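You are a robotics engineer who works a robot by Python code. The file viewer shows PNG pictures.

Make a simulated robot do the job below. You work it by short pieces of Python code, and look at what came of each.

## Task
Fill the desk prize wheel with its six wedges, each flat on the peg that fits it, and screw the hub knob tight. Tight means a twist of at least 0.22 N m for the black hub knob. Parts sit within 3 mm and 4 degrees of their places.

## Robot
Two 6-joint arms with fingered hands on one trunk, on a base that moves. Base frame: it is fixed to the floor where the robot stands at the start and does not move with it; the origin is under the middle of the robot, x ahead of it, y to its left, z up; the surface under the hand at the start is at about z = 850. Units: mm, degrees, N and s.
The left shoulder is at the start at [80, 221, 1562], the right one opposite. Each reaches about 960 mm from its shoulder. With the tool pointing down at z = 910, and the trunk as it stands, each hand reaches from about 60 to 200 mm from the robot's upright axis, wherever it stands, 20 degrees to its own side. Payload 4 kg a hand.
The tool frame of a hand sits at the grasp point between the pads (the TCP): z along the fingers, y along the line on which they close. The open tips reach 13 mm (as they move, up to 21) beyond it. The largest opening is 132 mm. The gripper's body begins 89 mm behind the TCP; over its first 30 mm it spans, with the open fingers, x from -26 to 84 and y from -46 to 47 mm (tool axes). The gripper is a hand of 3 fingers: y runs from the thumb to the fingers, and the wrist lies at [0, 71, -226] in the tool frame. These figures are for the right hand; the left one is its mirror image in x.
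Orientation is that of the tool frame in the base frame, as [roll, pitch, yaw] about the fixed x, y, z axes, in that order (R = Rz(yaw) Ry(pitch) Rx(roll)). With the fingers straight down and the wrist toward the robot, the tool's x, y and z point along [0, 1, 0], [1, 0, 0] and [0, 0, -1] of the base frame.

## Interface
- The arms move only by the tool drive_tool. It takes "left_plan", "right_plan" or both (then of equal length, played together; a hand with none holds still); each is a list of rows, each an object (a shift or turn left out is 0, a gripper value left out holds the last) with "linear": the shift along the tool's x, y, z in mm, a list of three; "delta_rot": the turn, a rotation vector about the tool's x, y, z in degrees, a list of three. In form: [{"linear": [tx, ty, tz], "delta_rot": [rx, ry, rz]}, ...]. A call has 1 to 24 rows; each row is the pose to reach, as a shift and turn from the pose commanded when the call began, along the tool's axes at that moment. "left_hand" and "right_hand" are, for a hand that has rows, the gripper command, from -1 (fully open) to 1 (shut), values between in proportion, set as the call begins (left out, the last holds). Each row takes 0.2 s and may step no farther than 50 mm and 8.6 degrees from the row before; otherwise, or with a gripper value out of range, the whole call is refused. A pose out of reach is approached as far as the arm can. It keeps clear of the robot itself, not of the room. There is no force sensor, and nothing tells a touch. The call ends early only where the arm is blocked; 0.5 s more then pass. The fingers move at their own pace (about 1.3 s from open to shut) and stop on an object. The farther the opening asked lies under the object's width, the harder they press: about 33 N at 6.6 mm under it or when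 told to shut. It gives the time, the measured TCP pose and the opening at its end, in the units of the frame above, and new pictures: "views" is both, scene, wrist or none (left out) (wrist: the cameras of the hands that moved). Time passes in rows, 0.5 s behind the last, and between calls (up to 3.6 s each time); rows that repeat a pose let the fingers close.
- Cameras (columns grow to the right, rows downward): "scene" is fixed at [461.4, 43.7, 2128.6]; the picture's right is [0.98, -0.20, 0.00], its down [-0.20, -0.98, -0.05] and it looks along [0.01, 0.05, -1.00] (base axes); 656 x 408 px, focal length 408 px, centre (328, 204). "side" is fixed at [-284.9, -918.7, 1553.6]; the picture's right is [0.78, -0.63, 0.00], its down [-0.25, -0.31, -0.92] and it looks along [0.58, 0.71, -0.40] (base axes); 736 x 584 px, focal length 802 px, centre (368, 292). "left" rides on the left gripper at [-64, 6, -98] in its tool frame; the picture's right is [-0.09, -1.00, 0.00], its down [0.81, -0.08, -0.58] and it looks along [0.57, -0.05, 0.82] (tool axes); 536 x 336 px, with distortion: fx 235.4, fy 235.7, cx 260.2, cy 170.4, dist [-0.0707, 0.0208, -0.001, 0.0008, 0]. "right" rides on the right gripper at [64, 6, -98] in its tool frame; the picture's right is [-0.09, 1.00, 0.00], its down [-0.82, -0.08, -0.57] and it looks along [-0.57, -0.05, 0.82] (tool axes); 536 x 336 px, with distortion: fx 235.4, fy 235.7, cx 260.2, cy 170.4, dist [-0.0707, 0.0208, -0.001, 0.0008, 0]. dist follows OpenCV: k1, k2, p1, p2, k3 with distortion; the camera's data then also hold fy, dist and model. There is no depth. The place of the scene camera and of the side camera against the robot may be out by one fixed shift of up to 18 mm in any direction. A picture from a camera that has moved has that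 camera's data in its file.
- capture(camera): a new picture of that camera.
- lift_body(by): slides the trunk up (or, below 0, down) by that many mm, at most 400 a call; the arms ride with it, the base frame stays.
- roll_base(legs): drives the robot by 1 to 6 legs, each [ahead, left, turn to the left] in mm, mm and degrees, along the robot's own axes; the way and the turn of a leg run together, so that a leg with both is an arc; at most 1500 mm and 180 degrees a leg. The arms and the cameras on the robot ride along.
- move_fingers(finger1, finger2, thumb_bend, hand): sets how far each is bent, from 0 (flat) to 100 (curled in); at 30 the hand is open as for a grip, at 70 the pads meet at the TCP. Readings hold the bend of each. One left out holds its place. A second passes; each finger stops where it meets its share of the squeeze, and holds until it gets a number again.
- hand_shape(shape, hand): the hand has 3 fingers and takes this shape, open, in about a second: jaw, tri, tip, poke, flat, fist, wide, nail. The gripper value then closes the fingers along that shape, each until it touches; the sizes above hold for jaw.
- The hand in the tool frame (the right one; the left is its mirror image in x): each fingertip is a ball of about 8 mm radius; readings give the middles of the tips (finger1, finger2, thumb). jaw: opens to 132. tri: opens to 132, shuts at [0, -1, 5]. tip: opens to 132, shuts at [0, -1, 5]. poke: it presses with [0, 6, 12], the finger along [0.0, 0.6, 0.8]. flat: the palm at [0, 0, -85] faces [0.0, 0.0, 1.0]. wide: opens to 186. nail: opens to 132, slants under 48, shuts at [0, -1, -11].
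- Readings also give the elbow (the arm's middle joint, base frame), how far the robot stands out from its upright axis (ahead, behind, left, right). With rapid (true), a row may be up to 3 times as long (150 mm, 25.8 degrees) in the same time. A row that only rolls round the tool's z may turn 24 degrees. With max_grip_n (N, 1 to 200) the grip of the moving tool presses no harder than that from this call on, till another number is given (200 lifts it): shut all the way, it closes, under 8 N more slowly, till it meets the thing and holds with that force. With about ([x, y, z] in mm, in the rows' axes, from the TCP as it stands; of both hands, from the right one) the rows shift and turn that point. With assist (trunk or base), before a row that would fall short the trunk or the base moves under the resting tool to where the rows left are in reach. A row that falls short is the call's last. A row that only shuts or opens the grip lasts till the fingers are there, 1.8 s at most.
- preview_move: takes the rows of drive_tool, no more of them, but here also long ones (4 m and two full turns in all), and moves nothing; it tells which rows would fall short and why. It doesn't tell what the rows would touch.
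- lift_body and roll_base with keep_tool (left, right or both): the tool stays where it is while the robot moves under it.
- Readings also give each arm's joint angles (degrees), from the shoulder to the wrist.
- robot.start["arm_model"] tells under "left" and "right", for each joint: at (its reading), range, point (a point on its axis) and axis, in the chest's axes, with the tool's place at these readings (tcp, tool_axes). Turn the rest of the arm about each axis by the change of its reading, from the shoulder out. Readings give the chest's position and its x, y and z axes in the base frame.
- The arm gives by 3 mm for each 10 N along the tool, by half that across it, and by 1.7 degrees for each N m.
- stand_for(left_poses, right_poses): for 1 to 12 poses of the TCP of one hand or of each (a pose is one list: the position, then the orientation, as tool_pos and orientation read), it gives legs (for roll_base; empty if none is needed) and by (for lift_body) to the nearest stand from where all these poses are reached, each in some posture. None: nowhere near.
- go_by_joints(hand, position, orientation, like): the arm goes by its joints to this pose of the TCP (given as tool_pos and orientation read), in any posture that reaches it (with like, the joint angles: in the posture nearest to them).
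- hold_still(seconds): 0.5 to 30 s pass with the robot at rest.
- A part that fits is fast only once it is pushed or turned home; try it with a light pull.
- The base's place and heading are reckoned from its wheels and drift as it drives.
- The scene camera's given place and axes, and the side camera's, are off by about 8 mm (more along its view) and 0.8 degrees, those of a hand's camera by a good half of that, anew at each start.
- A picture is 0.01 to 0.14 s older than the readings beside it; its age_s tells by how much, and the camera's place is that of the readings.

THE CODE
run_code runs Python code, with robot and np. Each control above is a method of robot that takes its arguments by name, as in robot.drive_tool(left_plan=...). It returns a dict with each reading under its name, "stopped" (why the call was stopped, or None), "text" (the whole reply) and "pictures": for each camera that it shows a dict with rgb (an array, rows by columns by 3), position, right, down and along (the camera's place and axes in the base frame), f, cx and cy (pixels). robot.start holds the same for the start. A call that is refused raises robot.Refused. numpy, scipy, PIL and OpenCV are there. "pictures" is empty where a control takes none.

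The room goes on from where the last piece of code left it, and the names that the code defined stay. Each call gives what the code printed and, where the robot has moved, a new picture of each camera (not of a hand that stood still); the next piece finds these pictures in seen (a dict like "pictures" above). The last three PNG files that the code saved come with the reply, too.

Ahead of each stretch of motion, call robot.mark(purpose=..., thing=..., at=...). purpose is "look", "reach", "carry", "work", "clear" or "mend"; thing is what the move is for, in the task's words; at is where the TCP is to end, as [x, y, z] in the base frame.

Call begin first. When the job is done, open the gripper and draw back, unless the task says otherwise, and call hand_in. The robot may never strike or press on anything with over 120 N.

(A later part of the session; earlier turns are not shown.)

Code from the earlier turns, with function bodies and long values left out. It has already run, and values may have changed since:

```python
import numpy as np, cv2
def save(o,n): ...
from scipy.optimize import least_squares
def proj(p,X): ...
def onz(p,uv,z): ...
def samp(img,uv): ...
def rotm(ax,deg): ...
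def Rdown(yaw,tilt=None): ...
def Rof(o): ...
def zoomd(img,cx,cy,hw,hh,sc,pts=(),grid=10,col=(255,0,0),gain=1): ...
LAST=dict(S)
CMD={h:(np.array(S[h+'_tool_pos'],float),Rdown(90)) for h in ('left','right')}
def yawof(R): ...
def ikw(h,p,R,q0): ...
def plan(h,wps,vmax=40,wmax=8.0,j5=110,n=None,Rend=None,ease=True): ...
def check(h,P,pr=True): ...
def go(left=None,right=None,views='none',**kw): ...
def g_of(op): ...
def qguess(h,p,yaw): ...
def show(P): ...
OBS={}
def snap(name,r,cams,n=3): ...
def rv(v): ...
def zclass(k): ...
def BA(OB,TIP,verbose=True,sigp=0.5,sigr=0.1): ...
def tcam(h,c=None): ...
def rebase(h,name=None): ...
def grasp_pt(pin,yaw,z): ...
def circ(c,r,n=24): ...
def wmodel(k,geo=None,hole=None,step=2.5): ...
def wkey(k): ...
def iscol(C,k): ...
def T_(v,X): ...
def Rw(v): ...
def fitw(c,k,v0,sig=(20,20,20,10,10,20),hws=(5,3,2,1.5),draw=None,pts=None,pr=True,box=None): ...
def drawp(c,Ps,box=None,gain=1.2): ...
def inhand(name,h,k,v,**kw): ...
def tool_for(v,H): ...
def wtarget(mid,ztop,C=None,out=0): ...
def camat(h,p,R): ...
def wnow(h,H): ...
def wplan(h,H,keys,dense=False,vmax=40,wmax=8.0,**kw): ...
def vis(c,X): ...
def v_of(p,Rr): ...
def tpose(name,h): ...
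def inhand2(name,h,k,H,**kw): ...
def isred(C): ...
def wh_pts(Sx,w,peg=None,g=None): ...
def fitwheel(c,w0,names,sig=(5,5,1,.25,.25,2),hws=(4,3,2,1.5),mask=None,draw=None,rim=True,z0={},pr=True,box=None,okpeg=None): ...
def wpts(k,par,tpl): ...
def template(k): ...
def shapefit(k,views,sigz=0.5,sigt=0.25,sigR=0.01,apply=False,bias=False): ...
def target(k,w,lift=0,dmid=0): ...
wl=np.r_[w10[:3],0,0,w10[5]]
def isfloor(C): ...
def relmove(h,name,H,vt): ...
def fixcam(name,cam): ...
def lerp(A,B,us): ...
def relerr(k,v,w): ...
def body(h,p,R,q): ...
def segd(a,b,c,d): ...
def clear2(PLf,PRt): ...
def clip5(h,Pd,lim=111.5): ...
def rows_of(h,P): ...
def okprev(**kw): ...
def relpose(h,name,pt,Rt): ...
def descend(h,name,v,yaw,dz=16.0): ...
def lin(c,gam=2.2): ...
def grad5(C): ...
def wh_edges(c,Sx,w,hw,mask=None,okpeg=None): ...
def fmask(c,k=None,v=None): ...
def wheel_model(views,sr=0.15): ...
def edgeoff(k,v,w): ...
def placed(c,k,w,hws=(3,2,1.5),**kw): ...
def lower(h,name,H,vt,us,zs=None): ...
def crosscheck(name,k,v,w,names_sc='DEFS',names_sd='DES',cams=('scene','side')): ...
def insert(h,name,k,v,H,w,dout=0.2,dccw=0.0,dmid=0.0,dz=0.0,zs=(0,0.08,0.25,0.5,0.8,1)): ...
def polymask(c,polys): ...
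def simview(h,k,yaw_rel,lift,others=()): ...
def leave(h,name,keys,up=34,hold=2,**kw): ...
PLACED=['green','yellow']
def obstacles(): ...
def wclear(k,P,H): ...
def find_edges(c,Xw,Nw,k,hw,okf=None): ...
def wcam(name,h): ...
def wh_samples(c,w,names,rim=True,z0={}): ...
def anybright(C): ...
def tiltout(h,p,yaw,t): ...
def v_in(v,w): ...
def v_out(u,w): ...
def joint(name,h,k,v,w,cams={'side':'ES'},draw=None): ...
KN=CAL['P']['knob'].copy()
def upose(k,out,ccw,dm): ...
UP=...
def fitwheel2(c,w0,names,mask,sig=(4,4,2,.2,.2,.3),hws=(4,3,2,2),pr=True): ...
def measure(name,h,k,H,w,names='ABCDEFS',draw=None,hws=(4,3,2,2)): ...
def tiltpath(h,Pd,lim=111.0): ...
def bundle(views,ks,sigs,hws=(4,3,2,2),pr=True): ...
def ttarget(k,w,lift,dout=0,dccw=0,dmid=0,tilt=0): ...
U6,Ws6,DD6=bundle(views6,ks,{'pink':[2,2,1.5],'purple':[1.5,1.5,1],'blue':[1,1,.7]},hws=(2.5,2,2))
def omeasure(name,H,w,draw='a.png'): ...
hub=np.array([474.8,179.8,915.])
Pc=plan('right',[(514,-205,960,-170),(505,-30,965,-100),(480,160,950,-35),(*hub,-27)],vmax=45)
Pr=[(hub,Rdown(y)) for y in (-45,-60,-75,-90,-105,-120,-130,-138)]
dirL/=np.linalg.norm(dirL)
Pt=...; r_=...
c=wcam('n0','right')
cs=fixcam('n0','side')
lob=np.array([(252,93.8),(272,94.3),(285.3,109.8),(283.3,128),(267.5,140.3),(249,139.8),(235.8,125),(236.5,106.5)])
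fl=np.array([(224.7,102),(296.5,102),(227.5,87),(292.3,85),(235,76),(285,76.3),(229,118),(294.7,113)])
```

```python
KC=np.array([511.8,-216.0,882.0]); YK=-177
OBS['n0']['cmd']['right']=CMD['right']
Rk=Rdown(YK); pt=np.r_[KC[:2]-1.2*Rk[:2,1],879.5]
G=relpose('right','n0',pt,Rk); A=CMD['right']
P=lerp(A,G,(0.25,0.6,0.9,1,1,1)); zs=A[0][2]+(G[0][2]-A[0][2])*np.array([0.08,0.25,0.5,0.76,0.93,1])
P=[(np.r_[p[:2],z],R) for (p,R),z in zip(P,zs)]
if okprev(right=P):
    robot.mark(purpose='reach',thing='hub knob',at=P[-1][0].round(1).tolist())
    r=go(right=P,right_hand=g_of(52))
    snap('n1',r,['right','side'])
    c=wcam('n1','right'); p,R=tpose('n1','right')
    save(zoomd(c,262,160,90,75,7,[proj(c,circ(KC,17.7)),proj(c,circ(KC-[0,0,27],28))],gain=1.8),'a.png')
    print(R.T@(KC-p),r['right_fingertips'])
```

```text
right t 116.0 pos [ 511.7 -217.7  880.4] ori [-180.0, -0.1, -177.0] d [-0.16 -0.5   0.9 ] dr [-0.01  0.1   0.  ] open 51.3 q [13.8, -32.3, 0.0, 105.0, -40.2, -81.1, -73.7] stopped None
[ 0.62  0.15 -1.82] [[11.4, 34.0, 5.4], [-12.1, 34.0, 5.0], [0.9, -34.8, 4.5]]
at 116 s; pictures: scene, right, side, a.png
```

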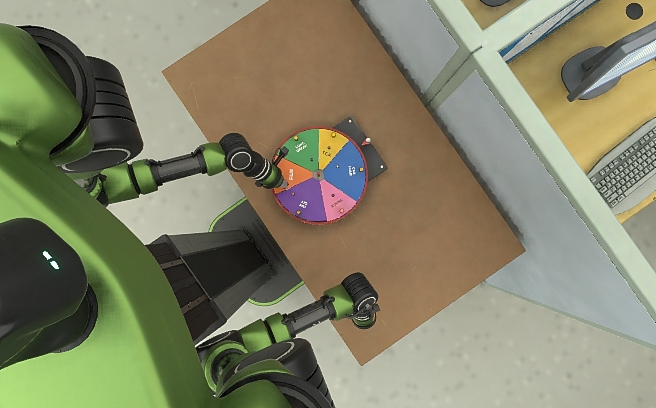

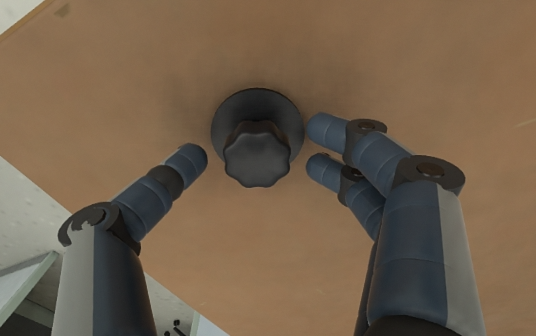

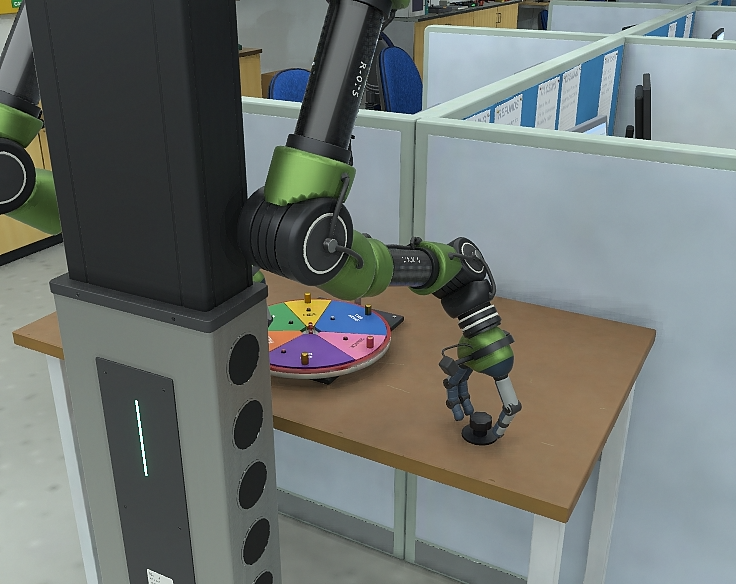

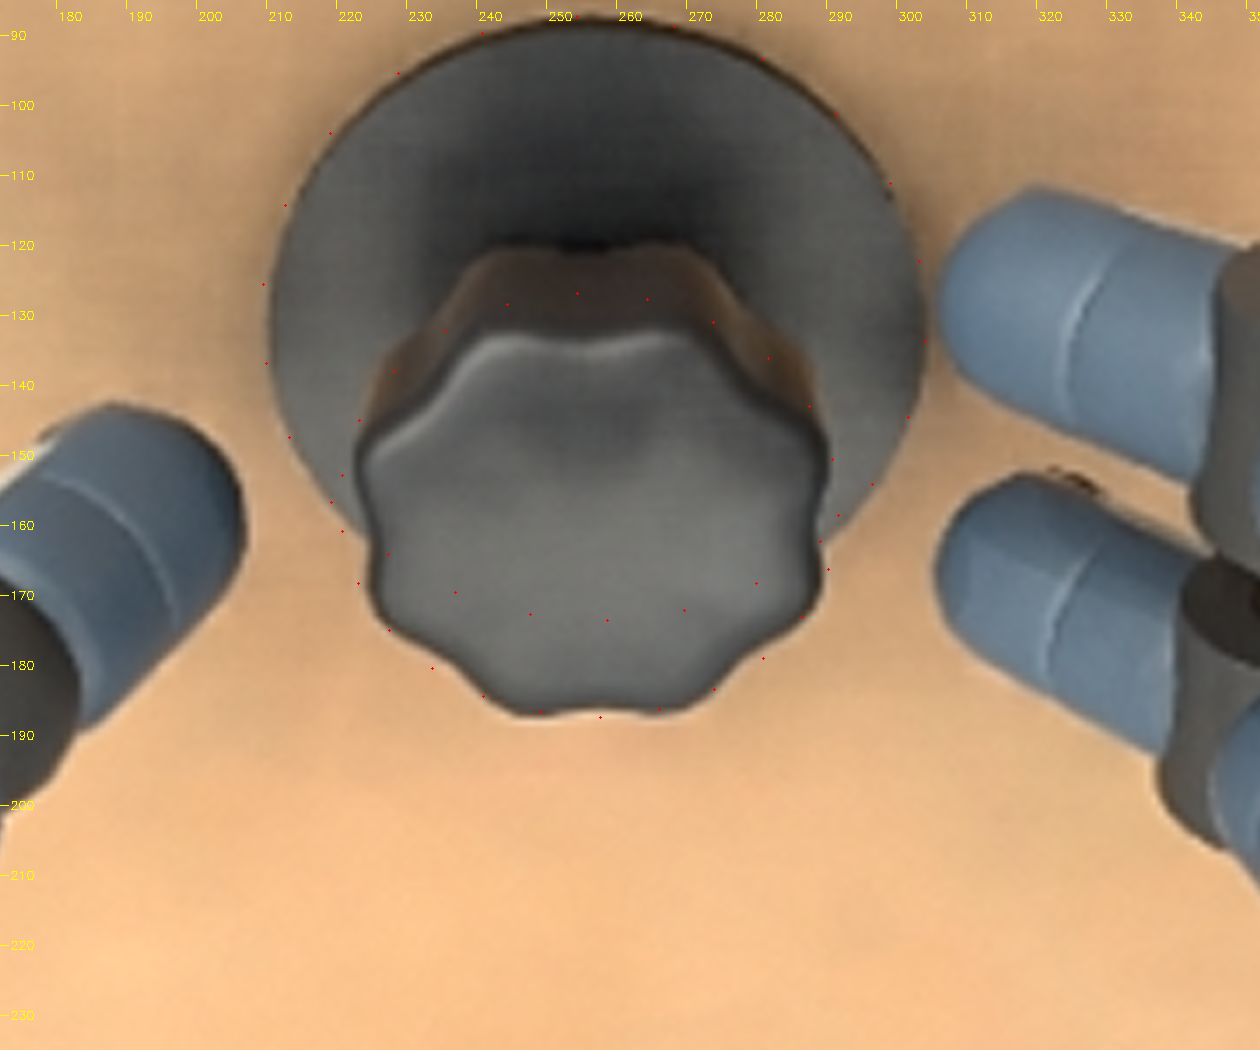

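```python
KG=dict(R0=16.8,A=0.9,Rf=28.0,d1=27.0,d2=30.5)
def kmodel(g,ph):
    th=np.radians(np.arange(0,360,5.)); r=g['R0']+g['A']*np.cos(8*(th-np.radians(ph))); dr=-8*g['A']*np.sin(8*(th-np.radians(ph)))
    U=np.c_[np.cos(th),np.sin(th),0*th]; V=np.c_[-np.sin(th),np.cos(th),0*th]
    N=U*r[:,None]-V*dr[:,None]; N/=np.linalg.norm(N,axis=1,keepdims=True)
    return U*r[:,None],N,U
def kpts(c,x,g,near=None):
    """x: top centre xyz, tilt x, tilt y, lobe phase"""
    X,N,U=kmodel(g,x[5]); Rr=rv(np.r_[x[3:5],0])
    if near is None:
        cl=Rr.T@(c['position']-x[:3]); near=((cl[:2]-U[:,:2]*g['Rf'])*U[:,:2]).sum(1)>0
    F=U*g['Rf']; F[:,2]=np.where(near,-g['d2'],-g['d1'])
    return np.vstack([X,F])@Rr.T+x[:3],np.vstack([N,U])@Rr.T,near
def kedges(c,x,g,hw,mask=None):
    X,N,near=kpts(c,x,g); uv=proj(c,X); tn=proj(c,X+0.3*np.cross([0,0,1.],N))-uv; n=np.c_[tn[:,1],-tn[:,0]]; n/=np.linalg.norm(n,axis=1,keepdims=True)
    n*=np.sign(((proj(c,X+0.3*N)-uv)*n).sum(1))[:,None]
    t=np.arange(-hw-2,hw+2.01,0.2); C=samp(c['rgb'],uv[:,None]+t[None,:,None]*n[:,None]); I=(C.max(2)/255)**c.get('gam',1.4)*255
    G=I[:,5:]-I[:,:-5]; tt=(t[5:]+t[:-5])/2; ok=np.ones(len(X),bool); off=np.zeros(len(X))
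    Xs=np.vstack([X[:72],X[:72]-rv(np.r_[x[3:5],0])[:,2]*13]); hull=cv2.convexHull(proj(c,Xs).astype(np.float32))
    for i in range(len(X)):
        if not(3<uv[i,0]<c['rgb'].shape[1]-4 and 3<uv[i,1]<c['rgb'].shape[0]-4): ok[i]=False; continue
        if mask is not None and mask[int(round(uv[i,1])),int(round(uv[i,0]))]: ok[i]=False; continue
        if i>=72 and cv2.pointPolygonTest(hull,tuple(map(float,uv[i])),True)>-2: ok[i]=False; continue
        gi=np.where(np.abs(tt)<=hw,G[i],-1); j=gi.argmax()
        if gi[j]<12 or I[i,max(0,j-3)]>60: ok[i]=False; continue
        w=np.clip(G[i]-0.7*gi[j],0,None)*(np.abs(tt-tt[j])<1.1); off[i]=(tt*w).sum()/w.sum()
    return (uv+off[:,None]*n)[ok],n[ok],ok,near
def kfit(c,x0,sig=(5,5,3,3,3,20),hws=(4,2.5,1.5),mask=None,draw=None,pr=True,box=None):
    x=np.array(x0,float); x0=x.copy()
    for hw in hws:
        E,n,ok,near=kedges(c,x,KG,hw,mask)
        s=least_squares(lambda x:np.r_[((proj(c,kpts(c,x,KG,near)[0][ok])-E)*n).sum(1)/0.3,2*(x-x0)/sig],x,loss='cauchy',f_scale=max(1,hw/1.5)); x=s.x
    sd=2*np.sqrt(np.diag(np.linalg.pinv(s.jac.T@s.jac)))
    if pr: print('knob',x,'+-',sd,'n',ok[:72].sum(),ok[72:].sum(),'mad %.2f'%(np.median(np.abs(s.fun[:-6]))*0.3))
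    if draw: save(drawp(c,[proj(c,kpts(c,x,KG)[0][ok])],box=box,gain=1.8),draw)
    return x
cs_=[wcam('n0','right'),wcam('n1','right')]; xs=[kfit(c,np.r_[KC,0,0,21.5],sig=(5,5,1,.2,.2,5)) for c in cs_]
for it in range(2):
    D=[kedges(c,x,KG,1.5) for c,x in zip(cs_,xs)]; kk=list(KG)
    def f(y):
        g=dict(zip(kk,y[:5])); r=[(y[:5]-[16.8,.9,28,27,30.5])/[1,.5,1,1,1]*2]
        for c,x,(E,n,ok,near) in zip(cs_,y[5:].reshape(2,6),D):
            r+=[((proj(c,kpts(c,x,g,near)[0][ok])-E)*n).sum(1)/0.3,x[3:5]/0.1,[(x[2]-g['d2']-851)/0.3]]
        return np.concatenate(r)
    s=least_squares(f,np.r_[[KG[k] for k in kk],xs[0],xs[1]],loss='cauchy'); KG=dict(zip(kk,s.x[:5])); xs=list(s.x[5:].reshape(2,6))
print(KG,xs)
def kin(name,x):
    p,R=tpose(name,'right'); t=R.T@(x[:3]-p); nrm=R.T@rv(np.r_[x[3:5],0])[:,2]
    print('  in tool: top',t,'axis',np.degrees(nrm[:2]),'flange bottom',t-KG['d2']*nrm,'phase vs tool %.1f'%((x[5]-yawof(R))%45)); return t,nrm
kin('n1',xs[1])
robot.mark(purpose='reach',thing='hub knob',at=CMD['right'][0].round(1).tolist())
p0,R0=CMD['right']
r=go(right=[(p0+R0@np.array([0,-0.5,0.6]),R0)]*4,right_hand=1,max_grip_n=14)
print(r['right_fingertips'],r['right_bend'],'left',r['left_opening'],r['left_fingertips'])
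snap('n2',r,['right','side'])
c=wcam('n2','right'); mk=fmask(c); xk2=kfit(c,xs[1],mask=mk,draw='a.png'); kin('n2',xk2)
```

```text
knob [ 512.29 -216.01  881.98    0.05   -0.03   21.34] +- [0.19 0.12 0.42 0.24 0.21 1.21] n 45 47 mad 0.13
knob [ 512.65 -215.83  882.13   -0.01    0.02   21.53] +- [0.16 0.08 0.22 0.16 0.2  0.82] n 46 45 mad 0.14
{'R0': np.float64(16.973412900523442), 'A': np.float64(0.7980817798732293), 'Rf': np.float64(28.028741407601824), 'd1': np.float64(26.969431577381197), 'd2': np.float64(30.5209596449529)} [array([ 512.41, -215.99,  881.42,    0.02,   -0.05,   21.09]), array([ 512.79, -215.83,  881.72,   -0.02,    0.  ,   21.57])]
  in tool: top [-0.38  0.26 -1.54] axis [0.03 0.08] flange bottom [-0.39  0.22 28.98] phase vs tool 18.6
right t 117.9 pos [ 512.6 -217.7  877.8] ori [179.9, -0.1, -177.0] d [ 0.71 -0.   -1.1 ] dr [ 0.09  0.11 -0.  ] open 28.6 q [13.8, -32.3, 0.0, 104.7, -40.2, -80.9, -73.6] stopped None
[[11.4, 22.8, 5.0], [-12.1, 23.3, 4.2], [-0.4, -21.1, 2.8]] [61.0, 61.0, 62.0] left 0.6 [[-12.5, 9.9, 4.4], [12.0, 5.1, 4.1], [-0.8, -6.6, 2.7]]
knob [ 513.69 -213.83  881.67   -1.75    0.43   21.67] +- [0.89 0.25 0.66 0.64 1.75 1.57] n 28 31 mad 0.10
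  in tool: top [-0.6   2.67 -3.64] axis [-0.49  1.84] flange bottom [-0.34  1.69 26.87] phase vs tool 18.7
at 118 s; pictures: scene, right, side, a.png
```

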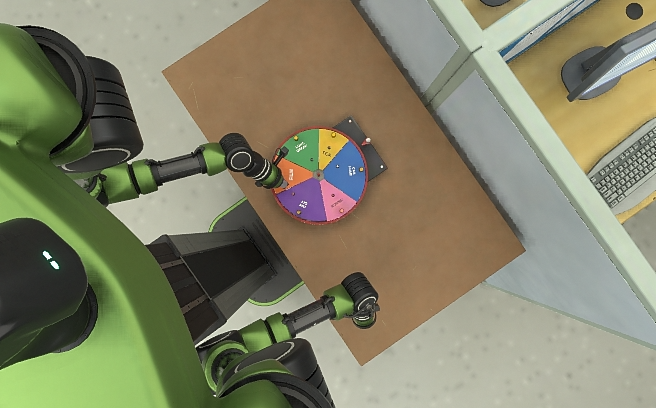

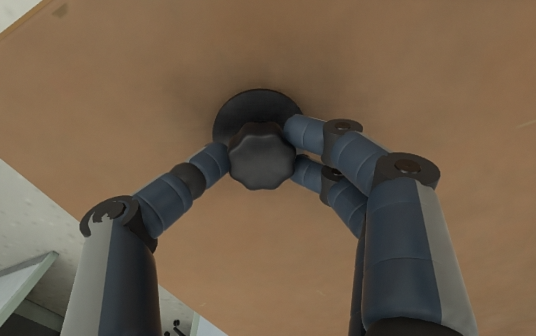

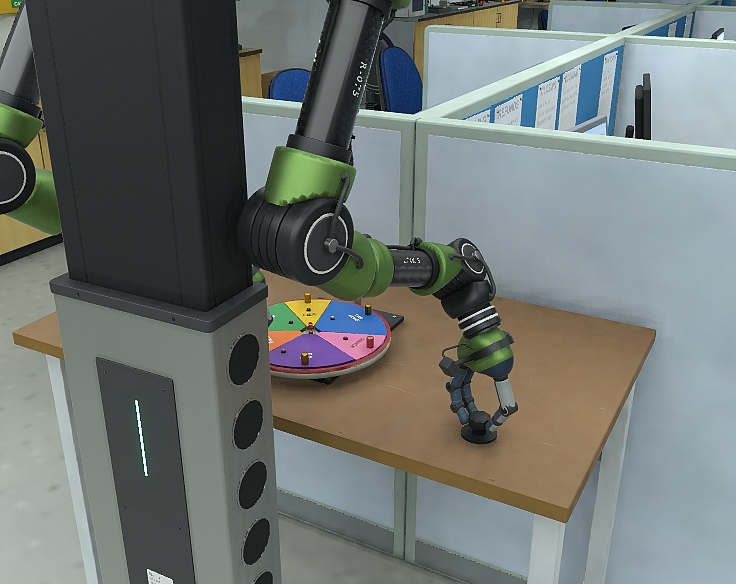

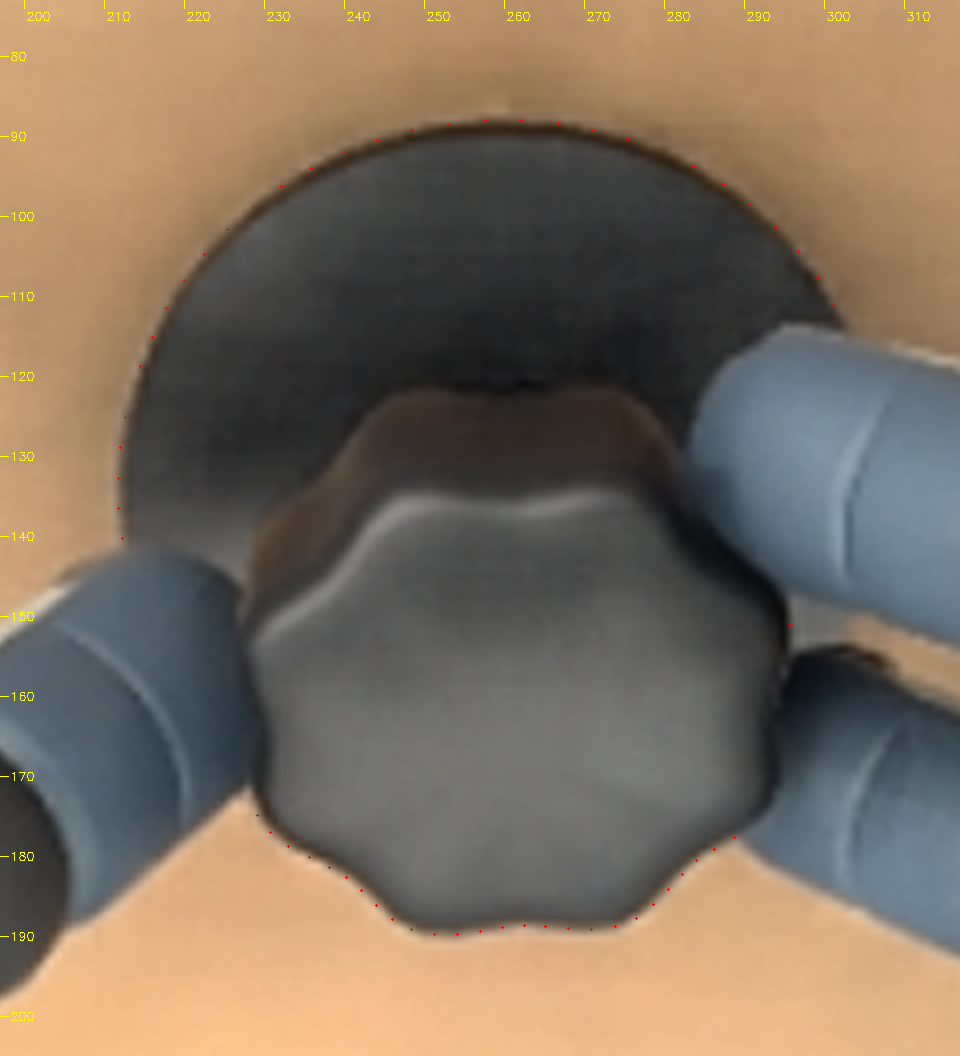

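```python
rebase('right','n2')
tk,nk=kin('n2',xk2)
def ktool(t,n,pb,yaw):
    """tool pose that puts the flange bottom centre at pb with the knob upright"""
    R=Rdown(yaw); a=R@n; ax=np.cross(a,[0,0,1.]); R=rv(np.degrees(ax/max(np.linalg.norm(ax),1e-9)*np.arcsin(np.linalg.norm(ax))))@R
    return np.array(pb)-R@(t-KG['d2']*n),R
pe,Re=ktool(tk,nk,[474.8,179.8,914.5],-27); print(pe)
P=plan('right',[(512.6,-214,912,-176),(509,-90,956,-122),(481,150,955,-40),(*pe,-27)],vmax=42,Rend=Re)
check('right',P); show(P); clear2([CMD['left']],P)
if okprev(right=P):
    robot.mark(purpose='carry',thing='hub knob',at=pe.round(1).tolist())
    r=go(right=P)
    print(r['right_fingertips'],r['right_bend'],'left',r['left_tool_pos'],r['left_opening'],r['left_fingertips'])
    snap('n3',r,['right','left','side','scene'])
```

```text
in tool: top [-0.6   2.67 -3.64] axis [-0.49  1.84] flange bottom [-0.34  1.69 26.87] phase vs tool 18.7
[476.47 181.81 941.29]
right 21 rows; qmin [ -51.  -37.  101.  -40.  -88. -166.] qmax [ 12. -11. 120.  -8. -53. -76.] err 0.0 tilt 1.9 end [ -50.  -11.  101.   -8.  -53. -166.] dq [7. 2. 6. 5. 4. 9.]
512,-215,900 y-176 t0 | 511,-201,928 y-170 t0 | 511,-184,938 y-162 t0 | 511,-166,944 y-154 t0 | 510,-148,949 y-146 t0 | 510,-130,952 y-138 t0 | 509,-112,954 y-131 t0 | 509,-92,955 y-123 t0 | 508,-72,955 y-115 t0 | 506,-50,955 y-107 t0 | 504,-27,955 y-99 t0 | 501,-3,955 y-91 t1 | 498,20,955 y-83 t1 | 495,44,955 y-75 t1 | 492,68,955 y-67 t1 | 488,92,955 y-60 t1 | 485,116,955 y-52 t1 | 482,138,955 y-44 t1 | 479,159,953 y-36 t1 | 477,175,945 y-29 t1 | 476,181,941 y-27 t1
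arm gap [280, 277, 263, 249, 235, 222, 210, 197, 185, 172, 159, 144, 123, 103, 84, 67, 51, 38, 29, 22, 20] max u (partition at 660) 295
right t 122.8 pos [476.6 181.7 940.8] ori [178.1, 0.5, -27.3] d [ 0.13 -0.11 -0.49] dr [-0.05  0.03 -0.29] open 27.5 q [-50.4, -11.0, 0.0, 101.3, -8.2, -53.0, -166.0] stopped None
[[12.0, 22.4, 4.9], [-12.1, 23.3, 4.2], [-0.2, -21.9, 3.8]] [61.0, 61.0, 62.0] left [355.3, 202.5, 902.3] 0.6 [[-12.5, 9.9, 4.4], [12.0, 5.1, 4.1], [-0.8, -6.6, 2.7]]
at 123 s; pictures: scene, right, side
```

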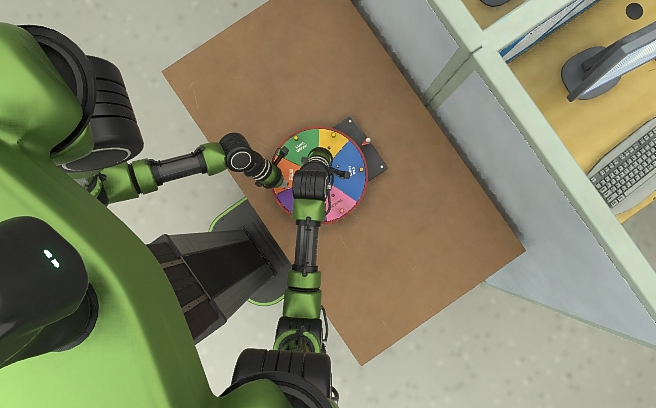

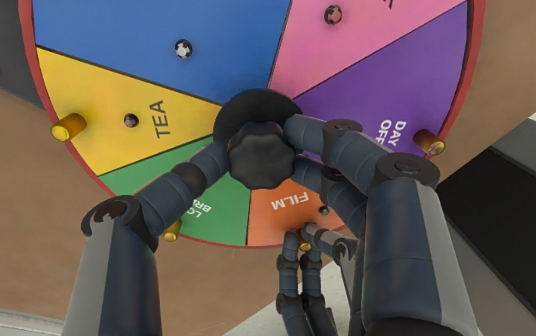

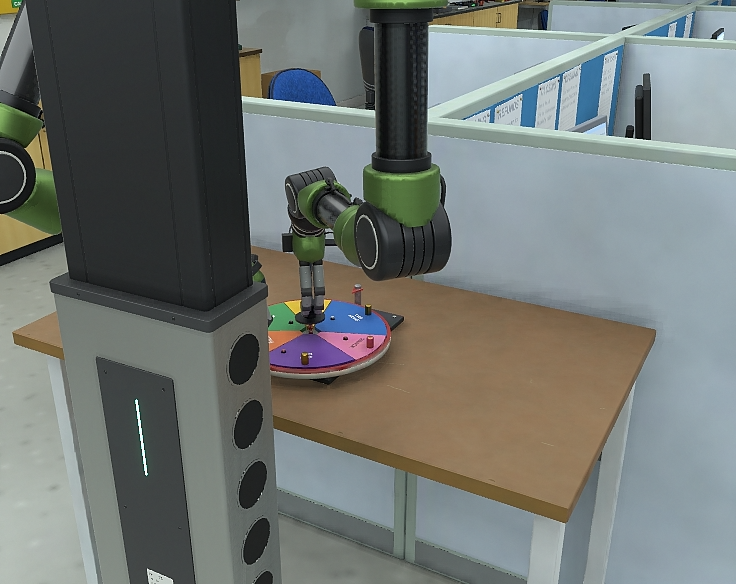

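```python
ks6=['green','yellow','blue','pink','purple','orange']
RM=np.zeros((336,536),np.uint8)
for poly in ([(50,336),(76,215),(92,195),(130,190),(175,158),(212,138),(232,138),(236,175),(165,240),(165,336)],[(280,118),(295,108),(365,115),(385,145),(445,158),(480,336),(270,336),(275,220),(325,215),(288,185)]):
    cv2.fillPoly(RM,[np.array(poly)],1)
RM=RM>0
def hubmeas(name,x0,w0,draw='a.png',ksig=(3,3,2,3,3,20),hws=(3,2,1.5)):
    c=wcam(name,'right'); c.pop('mask',None); mk=fmask(c)
    x=kfit(c,x0,sig=ksig,mask=mk,hws=hws); kin(name,x)
    km=np.zeros((336,536),np.uint8); cv2.fillConvexPoly(km,cv2.convexHull(proj(c,kpts(c,x,KG)[0]).astype(np.int32)),1)
    mk=mk|RM|(cv2.dilate(km,np.ones((7,7)))>0)
    U_,W_,D_=bundle([(c,w0,'ABCDEF',mk,[4,4,2,.3,.3,2],1)],ks6,{k:[.4,.4,.3] for k in ks6},hws=(4,3,2,2),pr=False); w=W_[0]
    n=rv(np.r_[x[3:5],0])[:,2]; fb=Rw(w).T@(x[:3]-KG['d2']*n-w[:3]); nl=Rw(w).T@n
    print('wheel',w,len(D_[0][0]),[len(a[0]) for a in D_[0][3]]); print('flange bottom in wheel',fb,'axis',np.degrees(nl[:2]),'phase %.1f'%((x[5]-w[5])%45))
    if draw: save(drawp(c,[proj(c,kpts(c,x,KG)[0]),proj(c,wh_pts(D_[0][0],w)[0])]+[proj(c,T_(v_out(U_[k],w),d[0])) for k,d in zip(ks6,D_[0][3]) if len(d[0])],box=(10,0,500,260),gain=1.3),draw)
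    return x,w,U_
def kpred(name,t,n,ph):
    p,R=tpose(name,'right'); a=R@n; return np.r_[p+R@t,np.degrees([-a[1],a[0]]),(ph+yawof(R))%45]
xk3,wk3,U3=hubmeas('n3',kpred('n3',tk,nk,18.7),wl*[1,1,1,0,0,1])
cs=fixcam('n3','side'); cl=wcam('n3','left')
fbw=Rw(wk3).T@(xk3[:3]-wk3[:3])
xs_=xk3.copy(); xs_[:3]=Ws6[2][:3]+fbw
save(np.hstack([zoomd(cs,311,320,30,22,16,gain=1.6),zoomd(cs,311,320,30,22,16,[proj(cs,kpts(cs,xs_,KG)[0][72:]),proj(cs,circ(Ws6[2][:3]+[0,0,24],3.9,8))],gain=1.6)]),'b.png')
save(zoomd(cl,268,168,268,168,2,gain=1.2,grid=40),'c.png')
```

```text
knob [474.68 180.26 944.3   -0.37   0.19  35.97] +- [0.77 0.5  0.65 1.02 1.51 1.55] n 27 29 mad 0.20
  in tool: top [-0.73  2.69 -3.2 ] axis [-0.47  1.54] flange bottom [-0.48  1.87 27.31] phase vs tool 18.2
wheel [474.68 180.25 879.47   0.18   0.05   0.06] 57 [95, 131, 86, 78, 73, 39]
flange bottom in wheel [-0.13 -0.08 34.31] axis [0.14 0.55] phase 35.9
at 123 s; pictures: a.png, b.png, c.png
```

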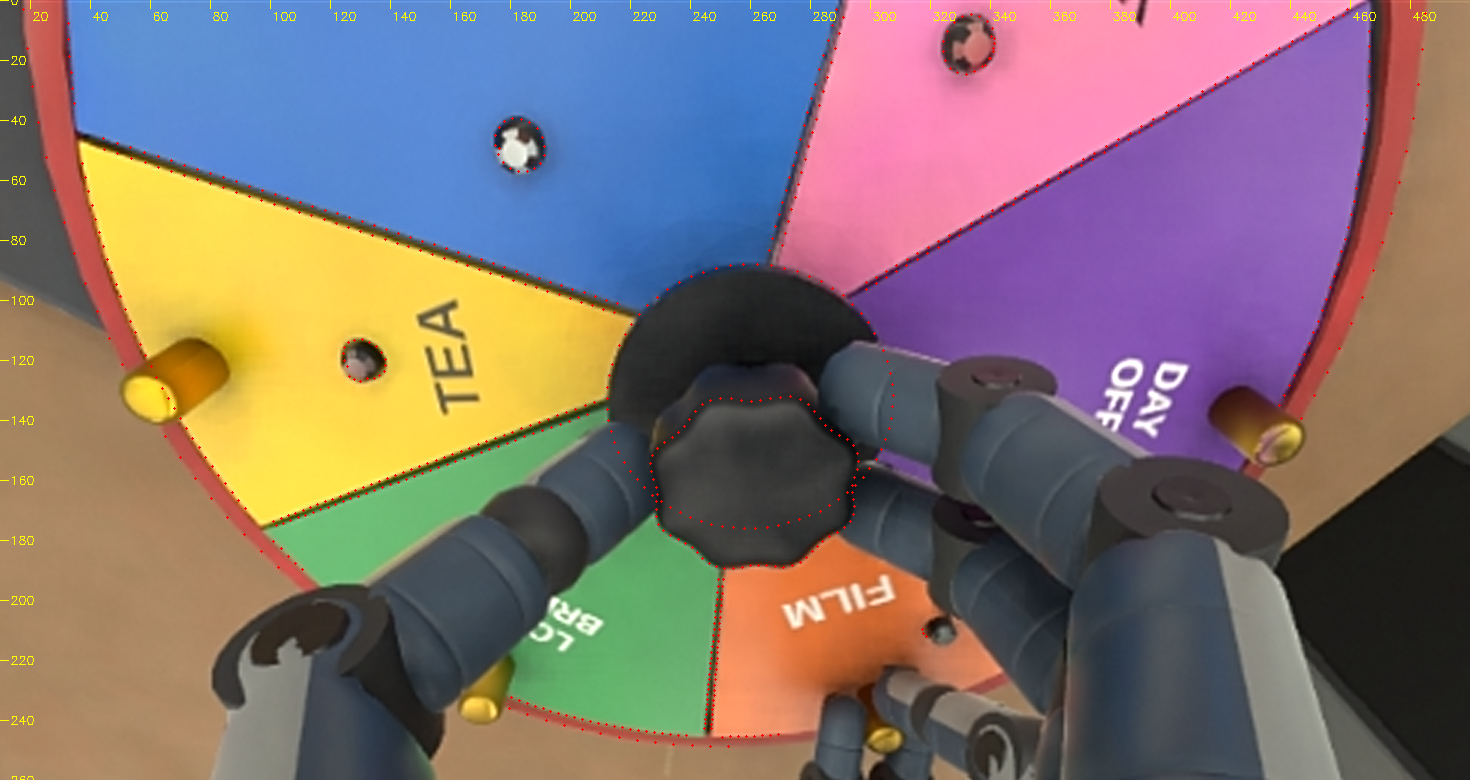

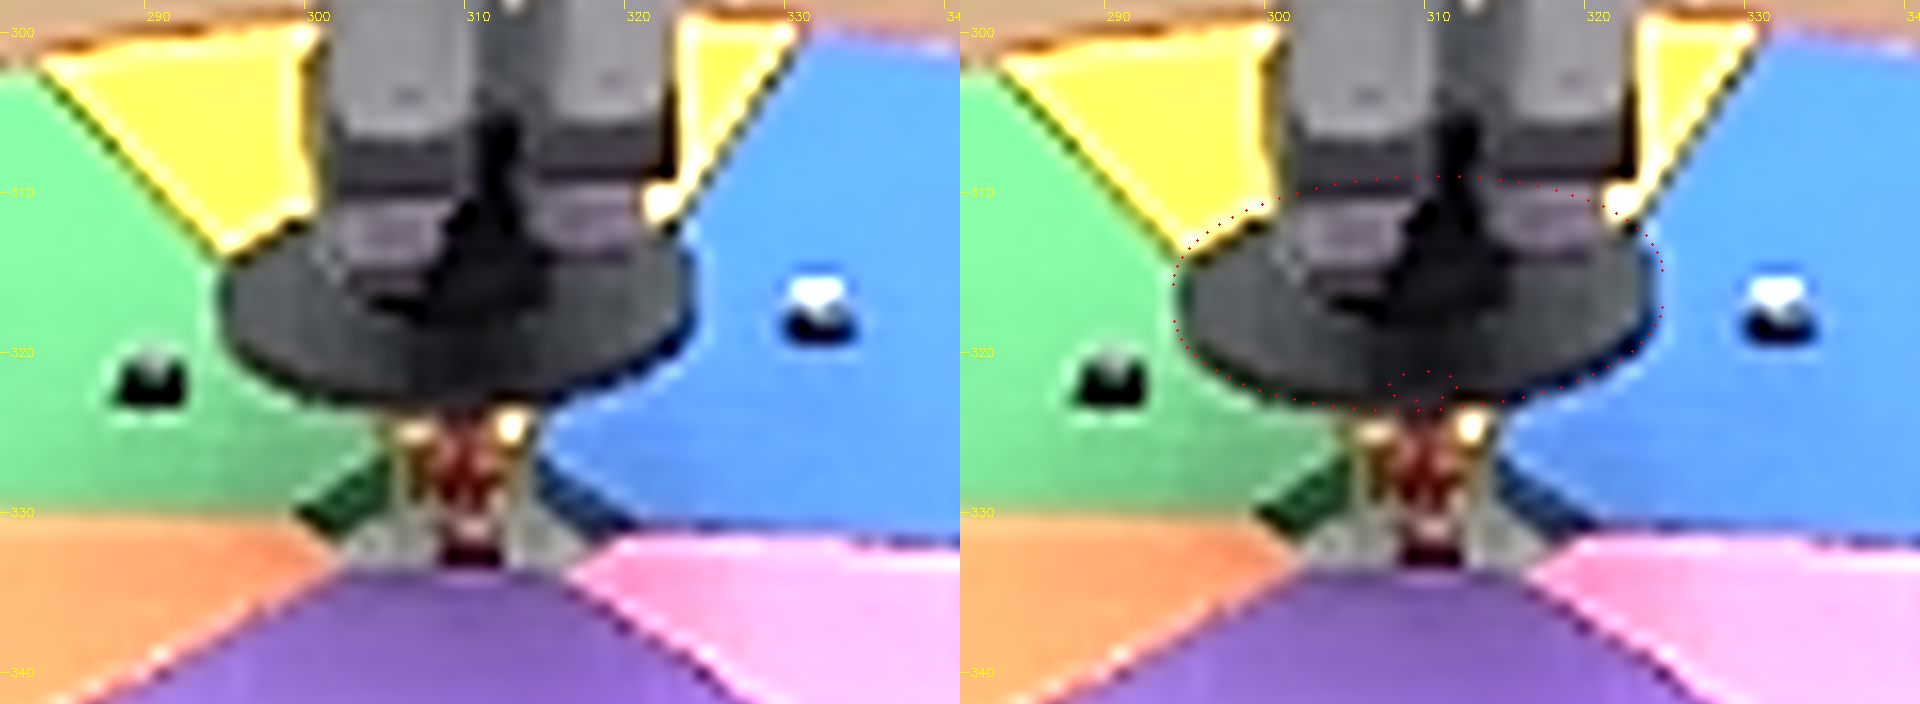

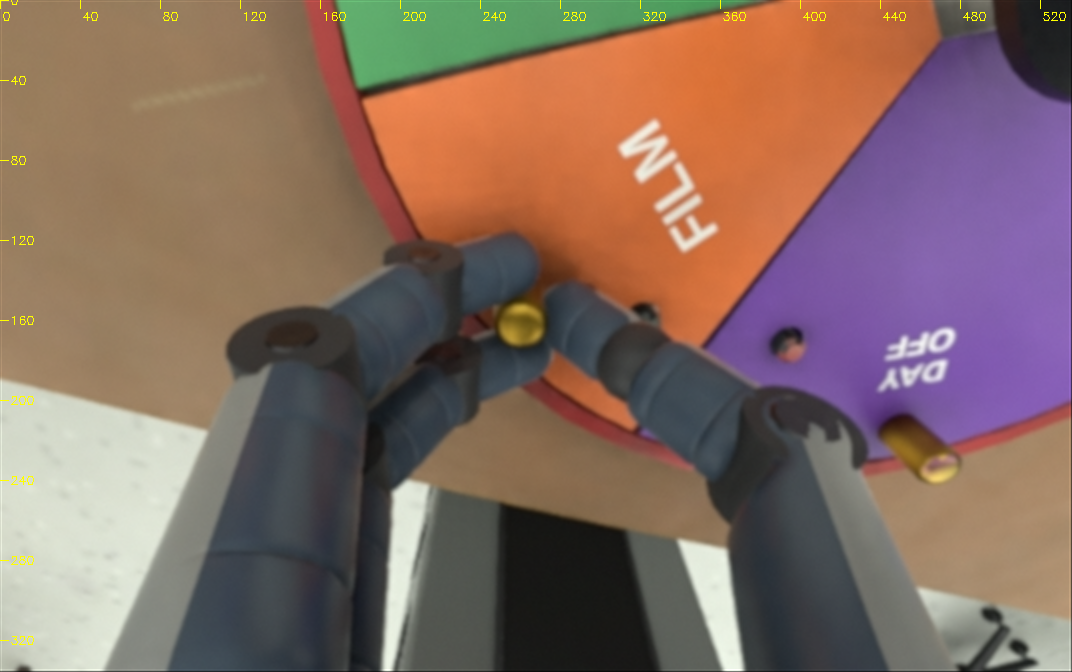

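```python
p0,R0=CMD['right']; R1=rotm([1,0,0],0.4)@R0
fb0=p0+R0@(tk-KG['d2']*nk)
P=[(fb0+[0.1,0.1,-d]-R1@(tk-KG['d2']*nk),R1) for d in (3.5,7.5,10.5,12.3,13.3)]
robot.mark(purpose='carry',thing='hub knob',at=P[-1][0].round(1).tolist())
r=go(right=P)
print(r['right_fingertips'],r['right_bend'],'left',r['left_tool_pos'],r['left_opening'])
snap('n4',r,['right','left','side'])
tk,nk=kin('n3',xk3)
xk4,wk4,U4=hubmeas('n4',kpred('n4',tk,nk,18.2),wk3*[1,1,1,0,0,1],hws=(4,3,2,1.5))
def hubview(name,x,w,f='b.png'):
    cs=fixcam(name,'side'); xs_=x.copy(); xs_[:3]=Ws6[2][:3]+Rw(w).T@(x[:3]-w[:3]); cl=wcam(name,'left')
    save(np.hstack([zoomd(cs,311,322,30,22,14,[proj(cs,kpts(cs,xs_,KG)[0][72:])],gain=1.6),zoomd(cl,476,44,60,44,7,gain=1.4)]),f)
hubview('n4',xk4,wk4)
```

```text
right t 123.9 pos [478.9 182.3 928.7] ori [178.6, 0.5, -27.2] d [2.33 0.57 0.69] dr [-0.   -0.19 -0.2 ] open 27.5 q [-50.2, -10.9, 0.0, 99.0, -8.2, -50.3, -165.9] stopped None
[[12.0, 22.4, 4.9], [-12.1, 23.3, 4.2], [-0.2, -21.9, 3.8]] [61.0, 61.0, 62.0] left [355.3, 202.5, 902.3] 0.6
  in tool: top [-0.73  2.69 -3.2 ] axis [-0.47  1.54] flange bottom [-0.48  1.87 27.31] phase vs tool 18.2
knob [476.53 180.31 932.31   0.27   0.71  35.98] +- [0.62 0.19 0.46 0.45 1.28 1.46] n 30 30 mad 0.15
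  in tool: top [-0.39  2.69 -3.45] axis [0.22 1.44] flange bottom [-0.51  1.92 27.06] phase vs tool 18.2
wheel [474.99 180.23 879.96   0.2   -0.01  -0.05] 55 [86, 124, 83, 77, 73, 40]
flange bottom in wheel [ 1.17  0.3  21.83] axis [ 0.71 -0.07] phase 36.0
at 124 s; pictures: scene, right, side, a.png, b.png
```

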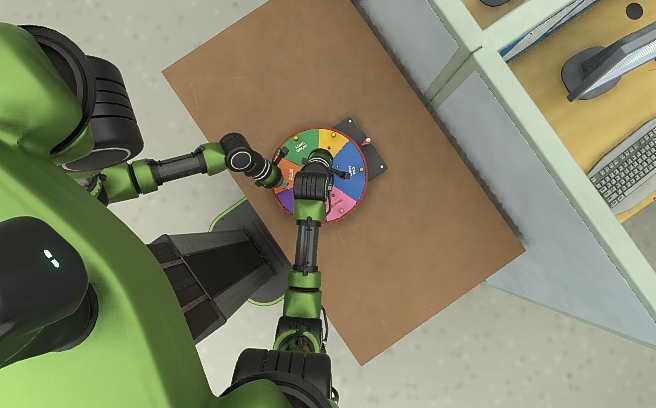

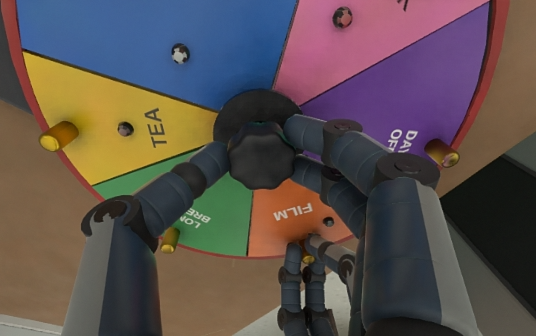

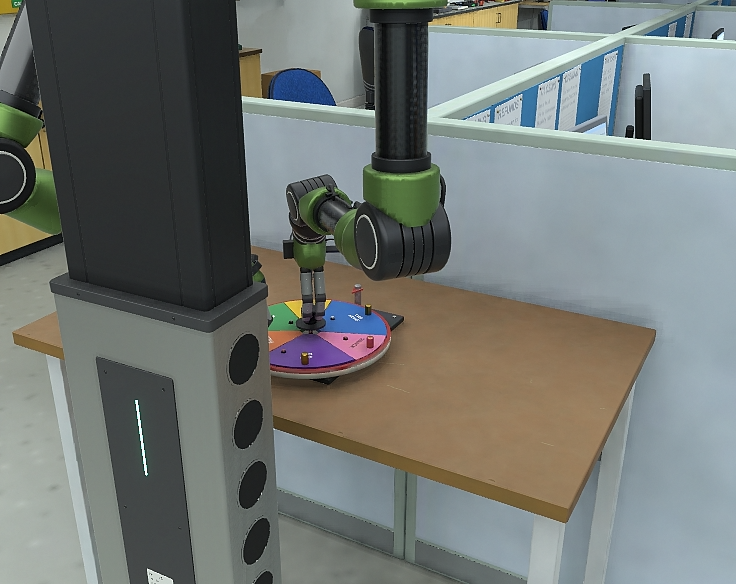

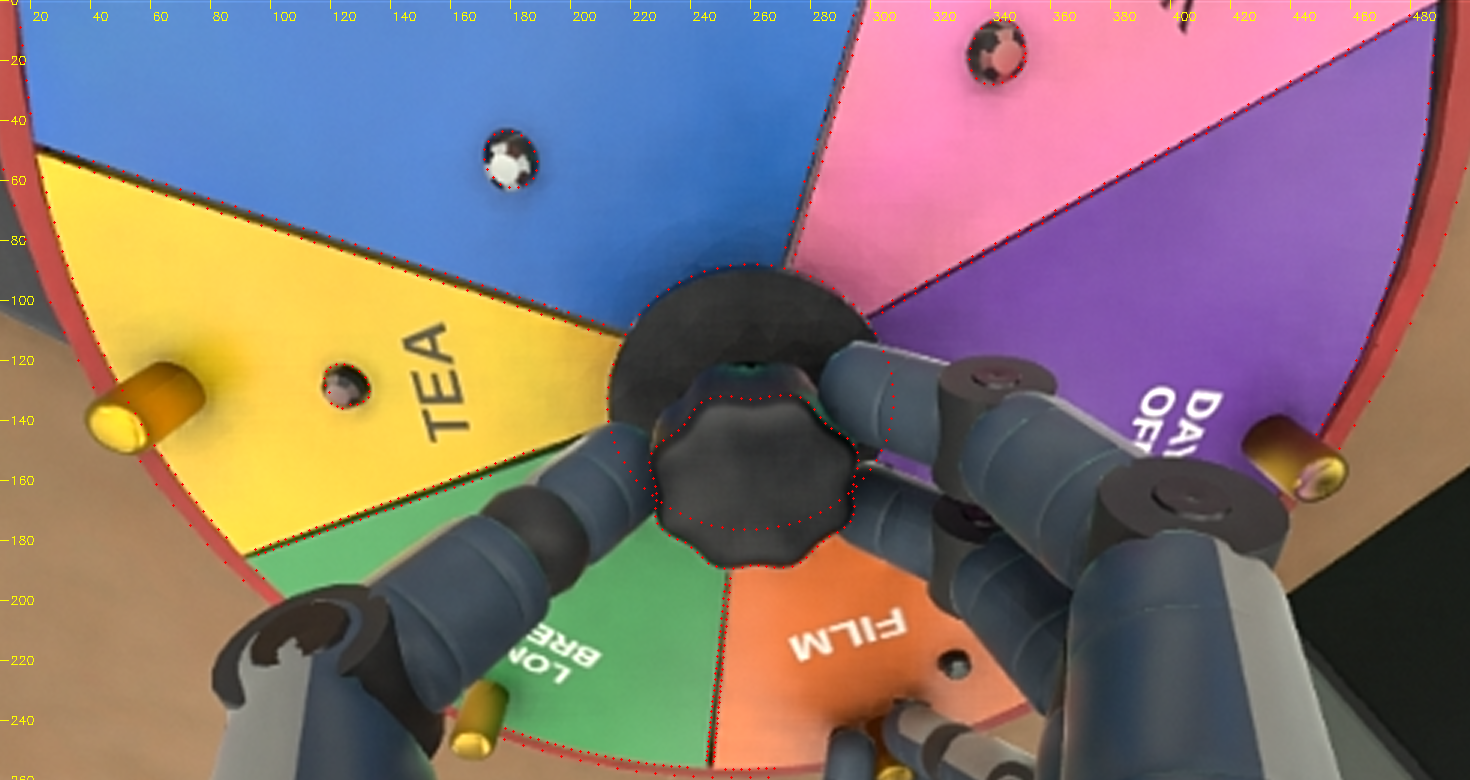

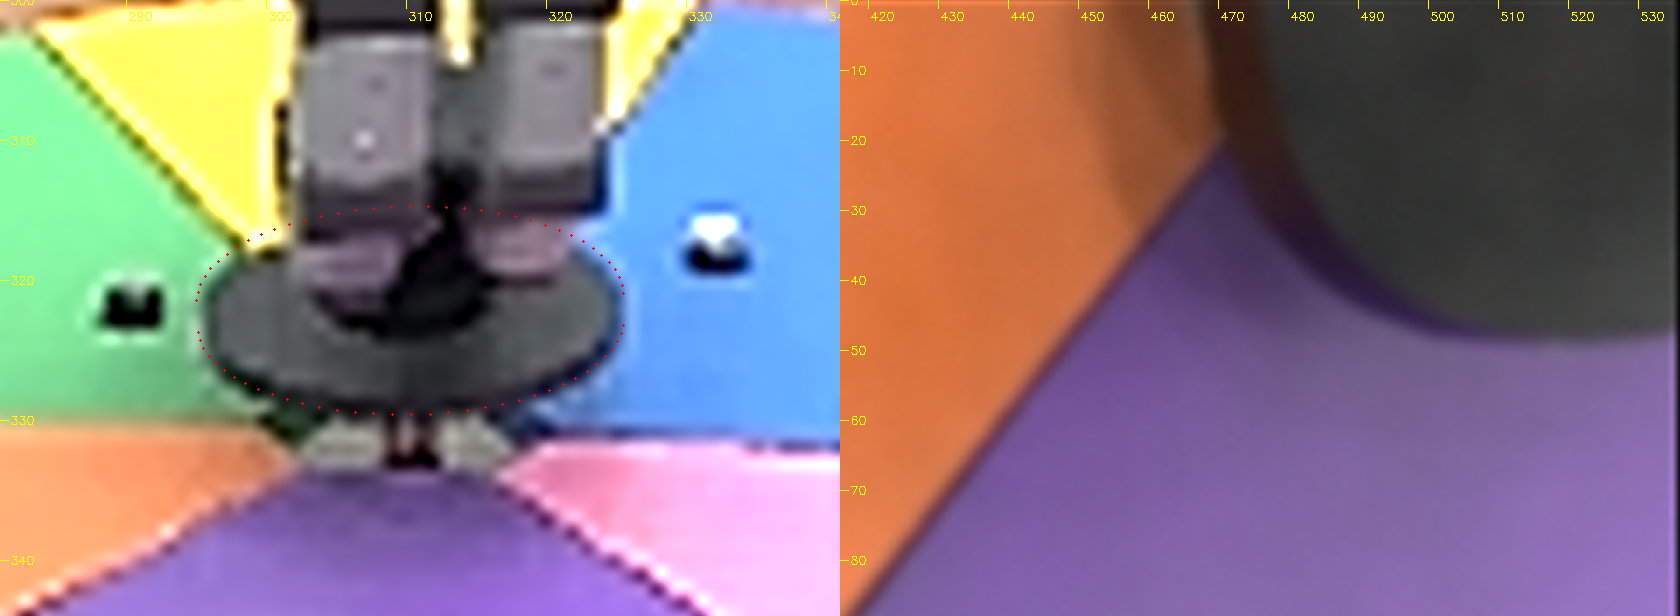

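```python
p0,R0=CMD['right']
P=[(p0+[-1.0,-0.25,-1.0],R0),(p0+[-1.2,-0.3,-3.0],R0),(p0+[-1.2,-0.3,-5],R0)]
robot.mark(purpose='carry',thing='hub knob',at=P[-1][0].round(1).tolist())
r=go(right=P)
print(r['right_fingertips'],r['right_bend'],'left',r['left_tool_pos'],r['left_opening'])
snap('n5',r,['right','left','side'])
xk5,wk5,U5=hubmeas('n5',kpred('n5',tk,nk,18.2),wk4*[1,1,1,0,0,1],hws=(4,3,2,1.5),draw=None)
hubview('n5',xk5,wk5)
```

```text
right t 125.0 pos [477.1 180.7 924.4] ori [178.6, 0.5, -27.2] d [ 1.73 -0.73  1.39] dr [-0.   -0.19 -0.2 ] open 27.5 q [-50.3, -11.0, 0.0, 98.1, -8.4, -49.4, -165.5] stopped None
[[12.0, 22.4, 4.9], [-12.1, 23.3, 4.2], [-0.2, -21.9, 3.8]] [61.0, 61.0, 62.0] left [355.3, 202.5, 902.3] 0.6
knob [475.85 178.95 927.29   0.22   0.49  36.08] +- [0.61 0.19 0.45 0.48 1.27 1.57] n 30 30 mad 0.16
  in tool: top [-0.39  2.68 -3.49] axis [-0.06  1.44] flange bottom [-0.36  1.91 27.02] phase vs tool 18.2
wheel [475.25 179.86 880.56   0.21   0.04   0.06] 54 [86, 119, 84, 76, 72, 41]
flange bottom in wheel [ 0.33 -0.74 16.22] axis [ 0.45 -0.  ] phase 36.0
at 125 s; pictures: scene, right, side, b.png
```

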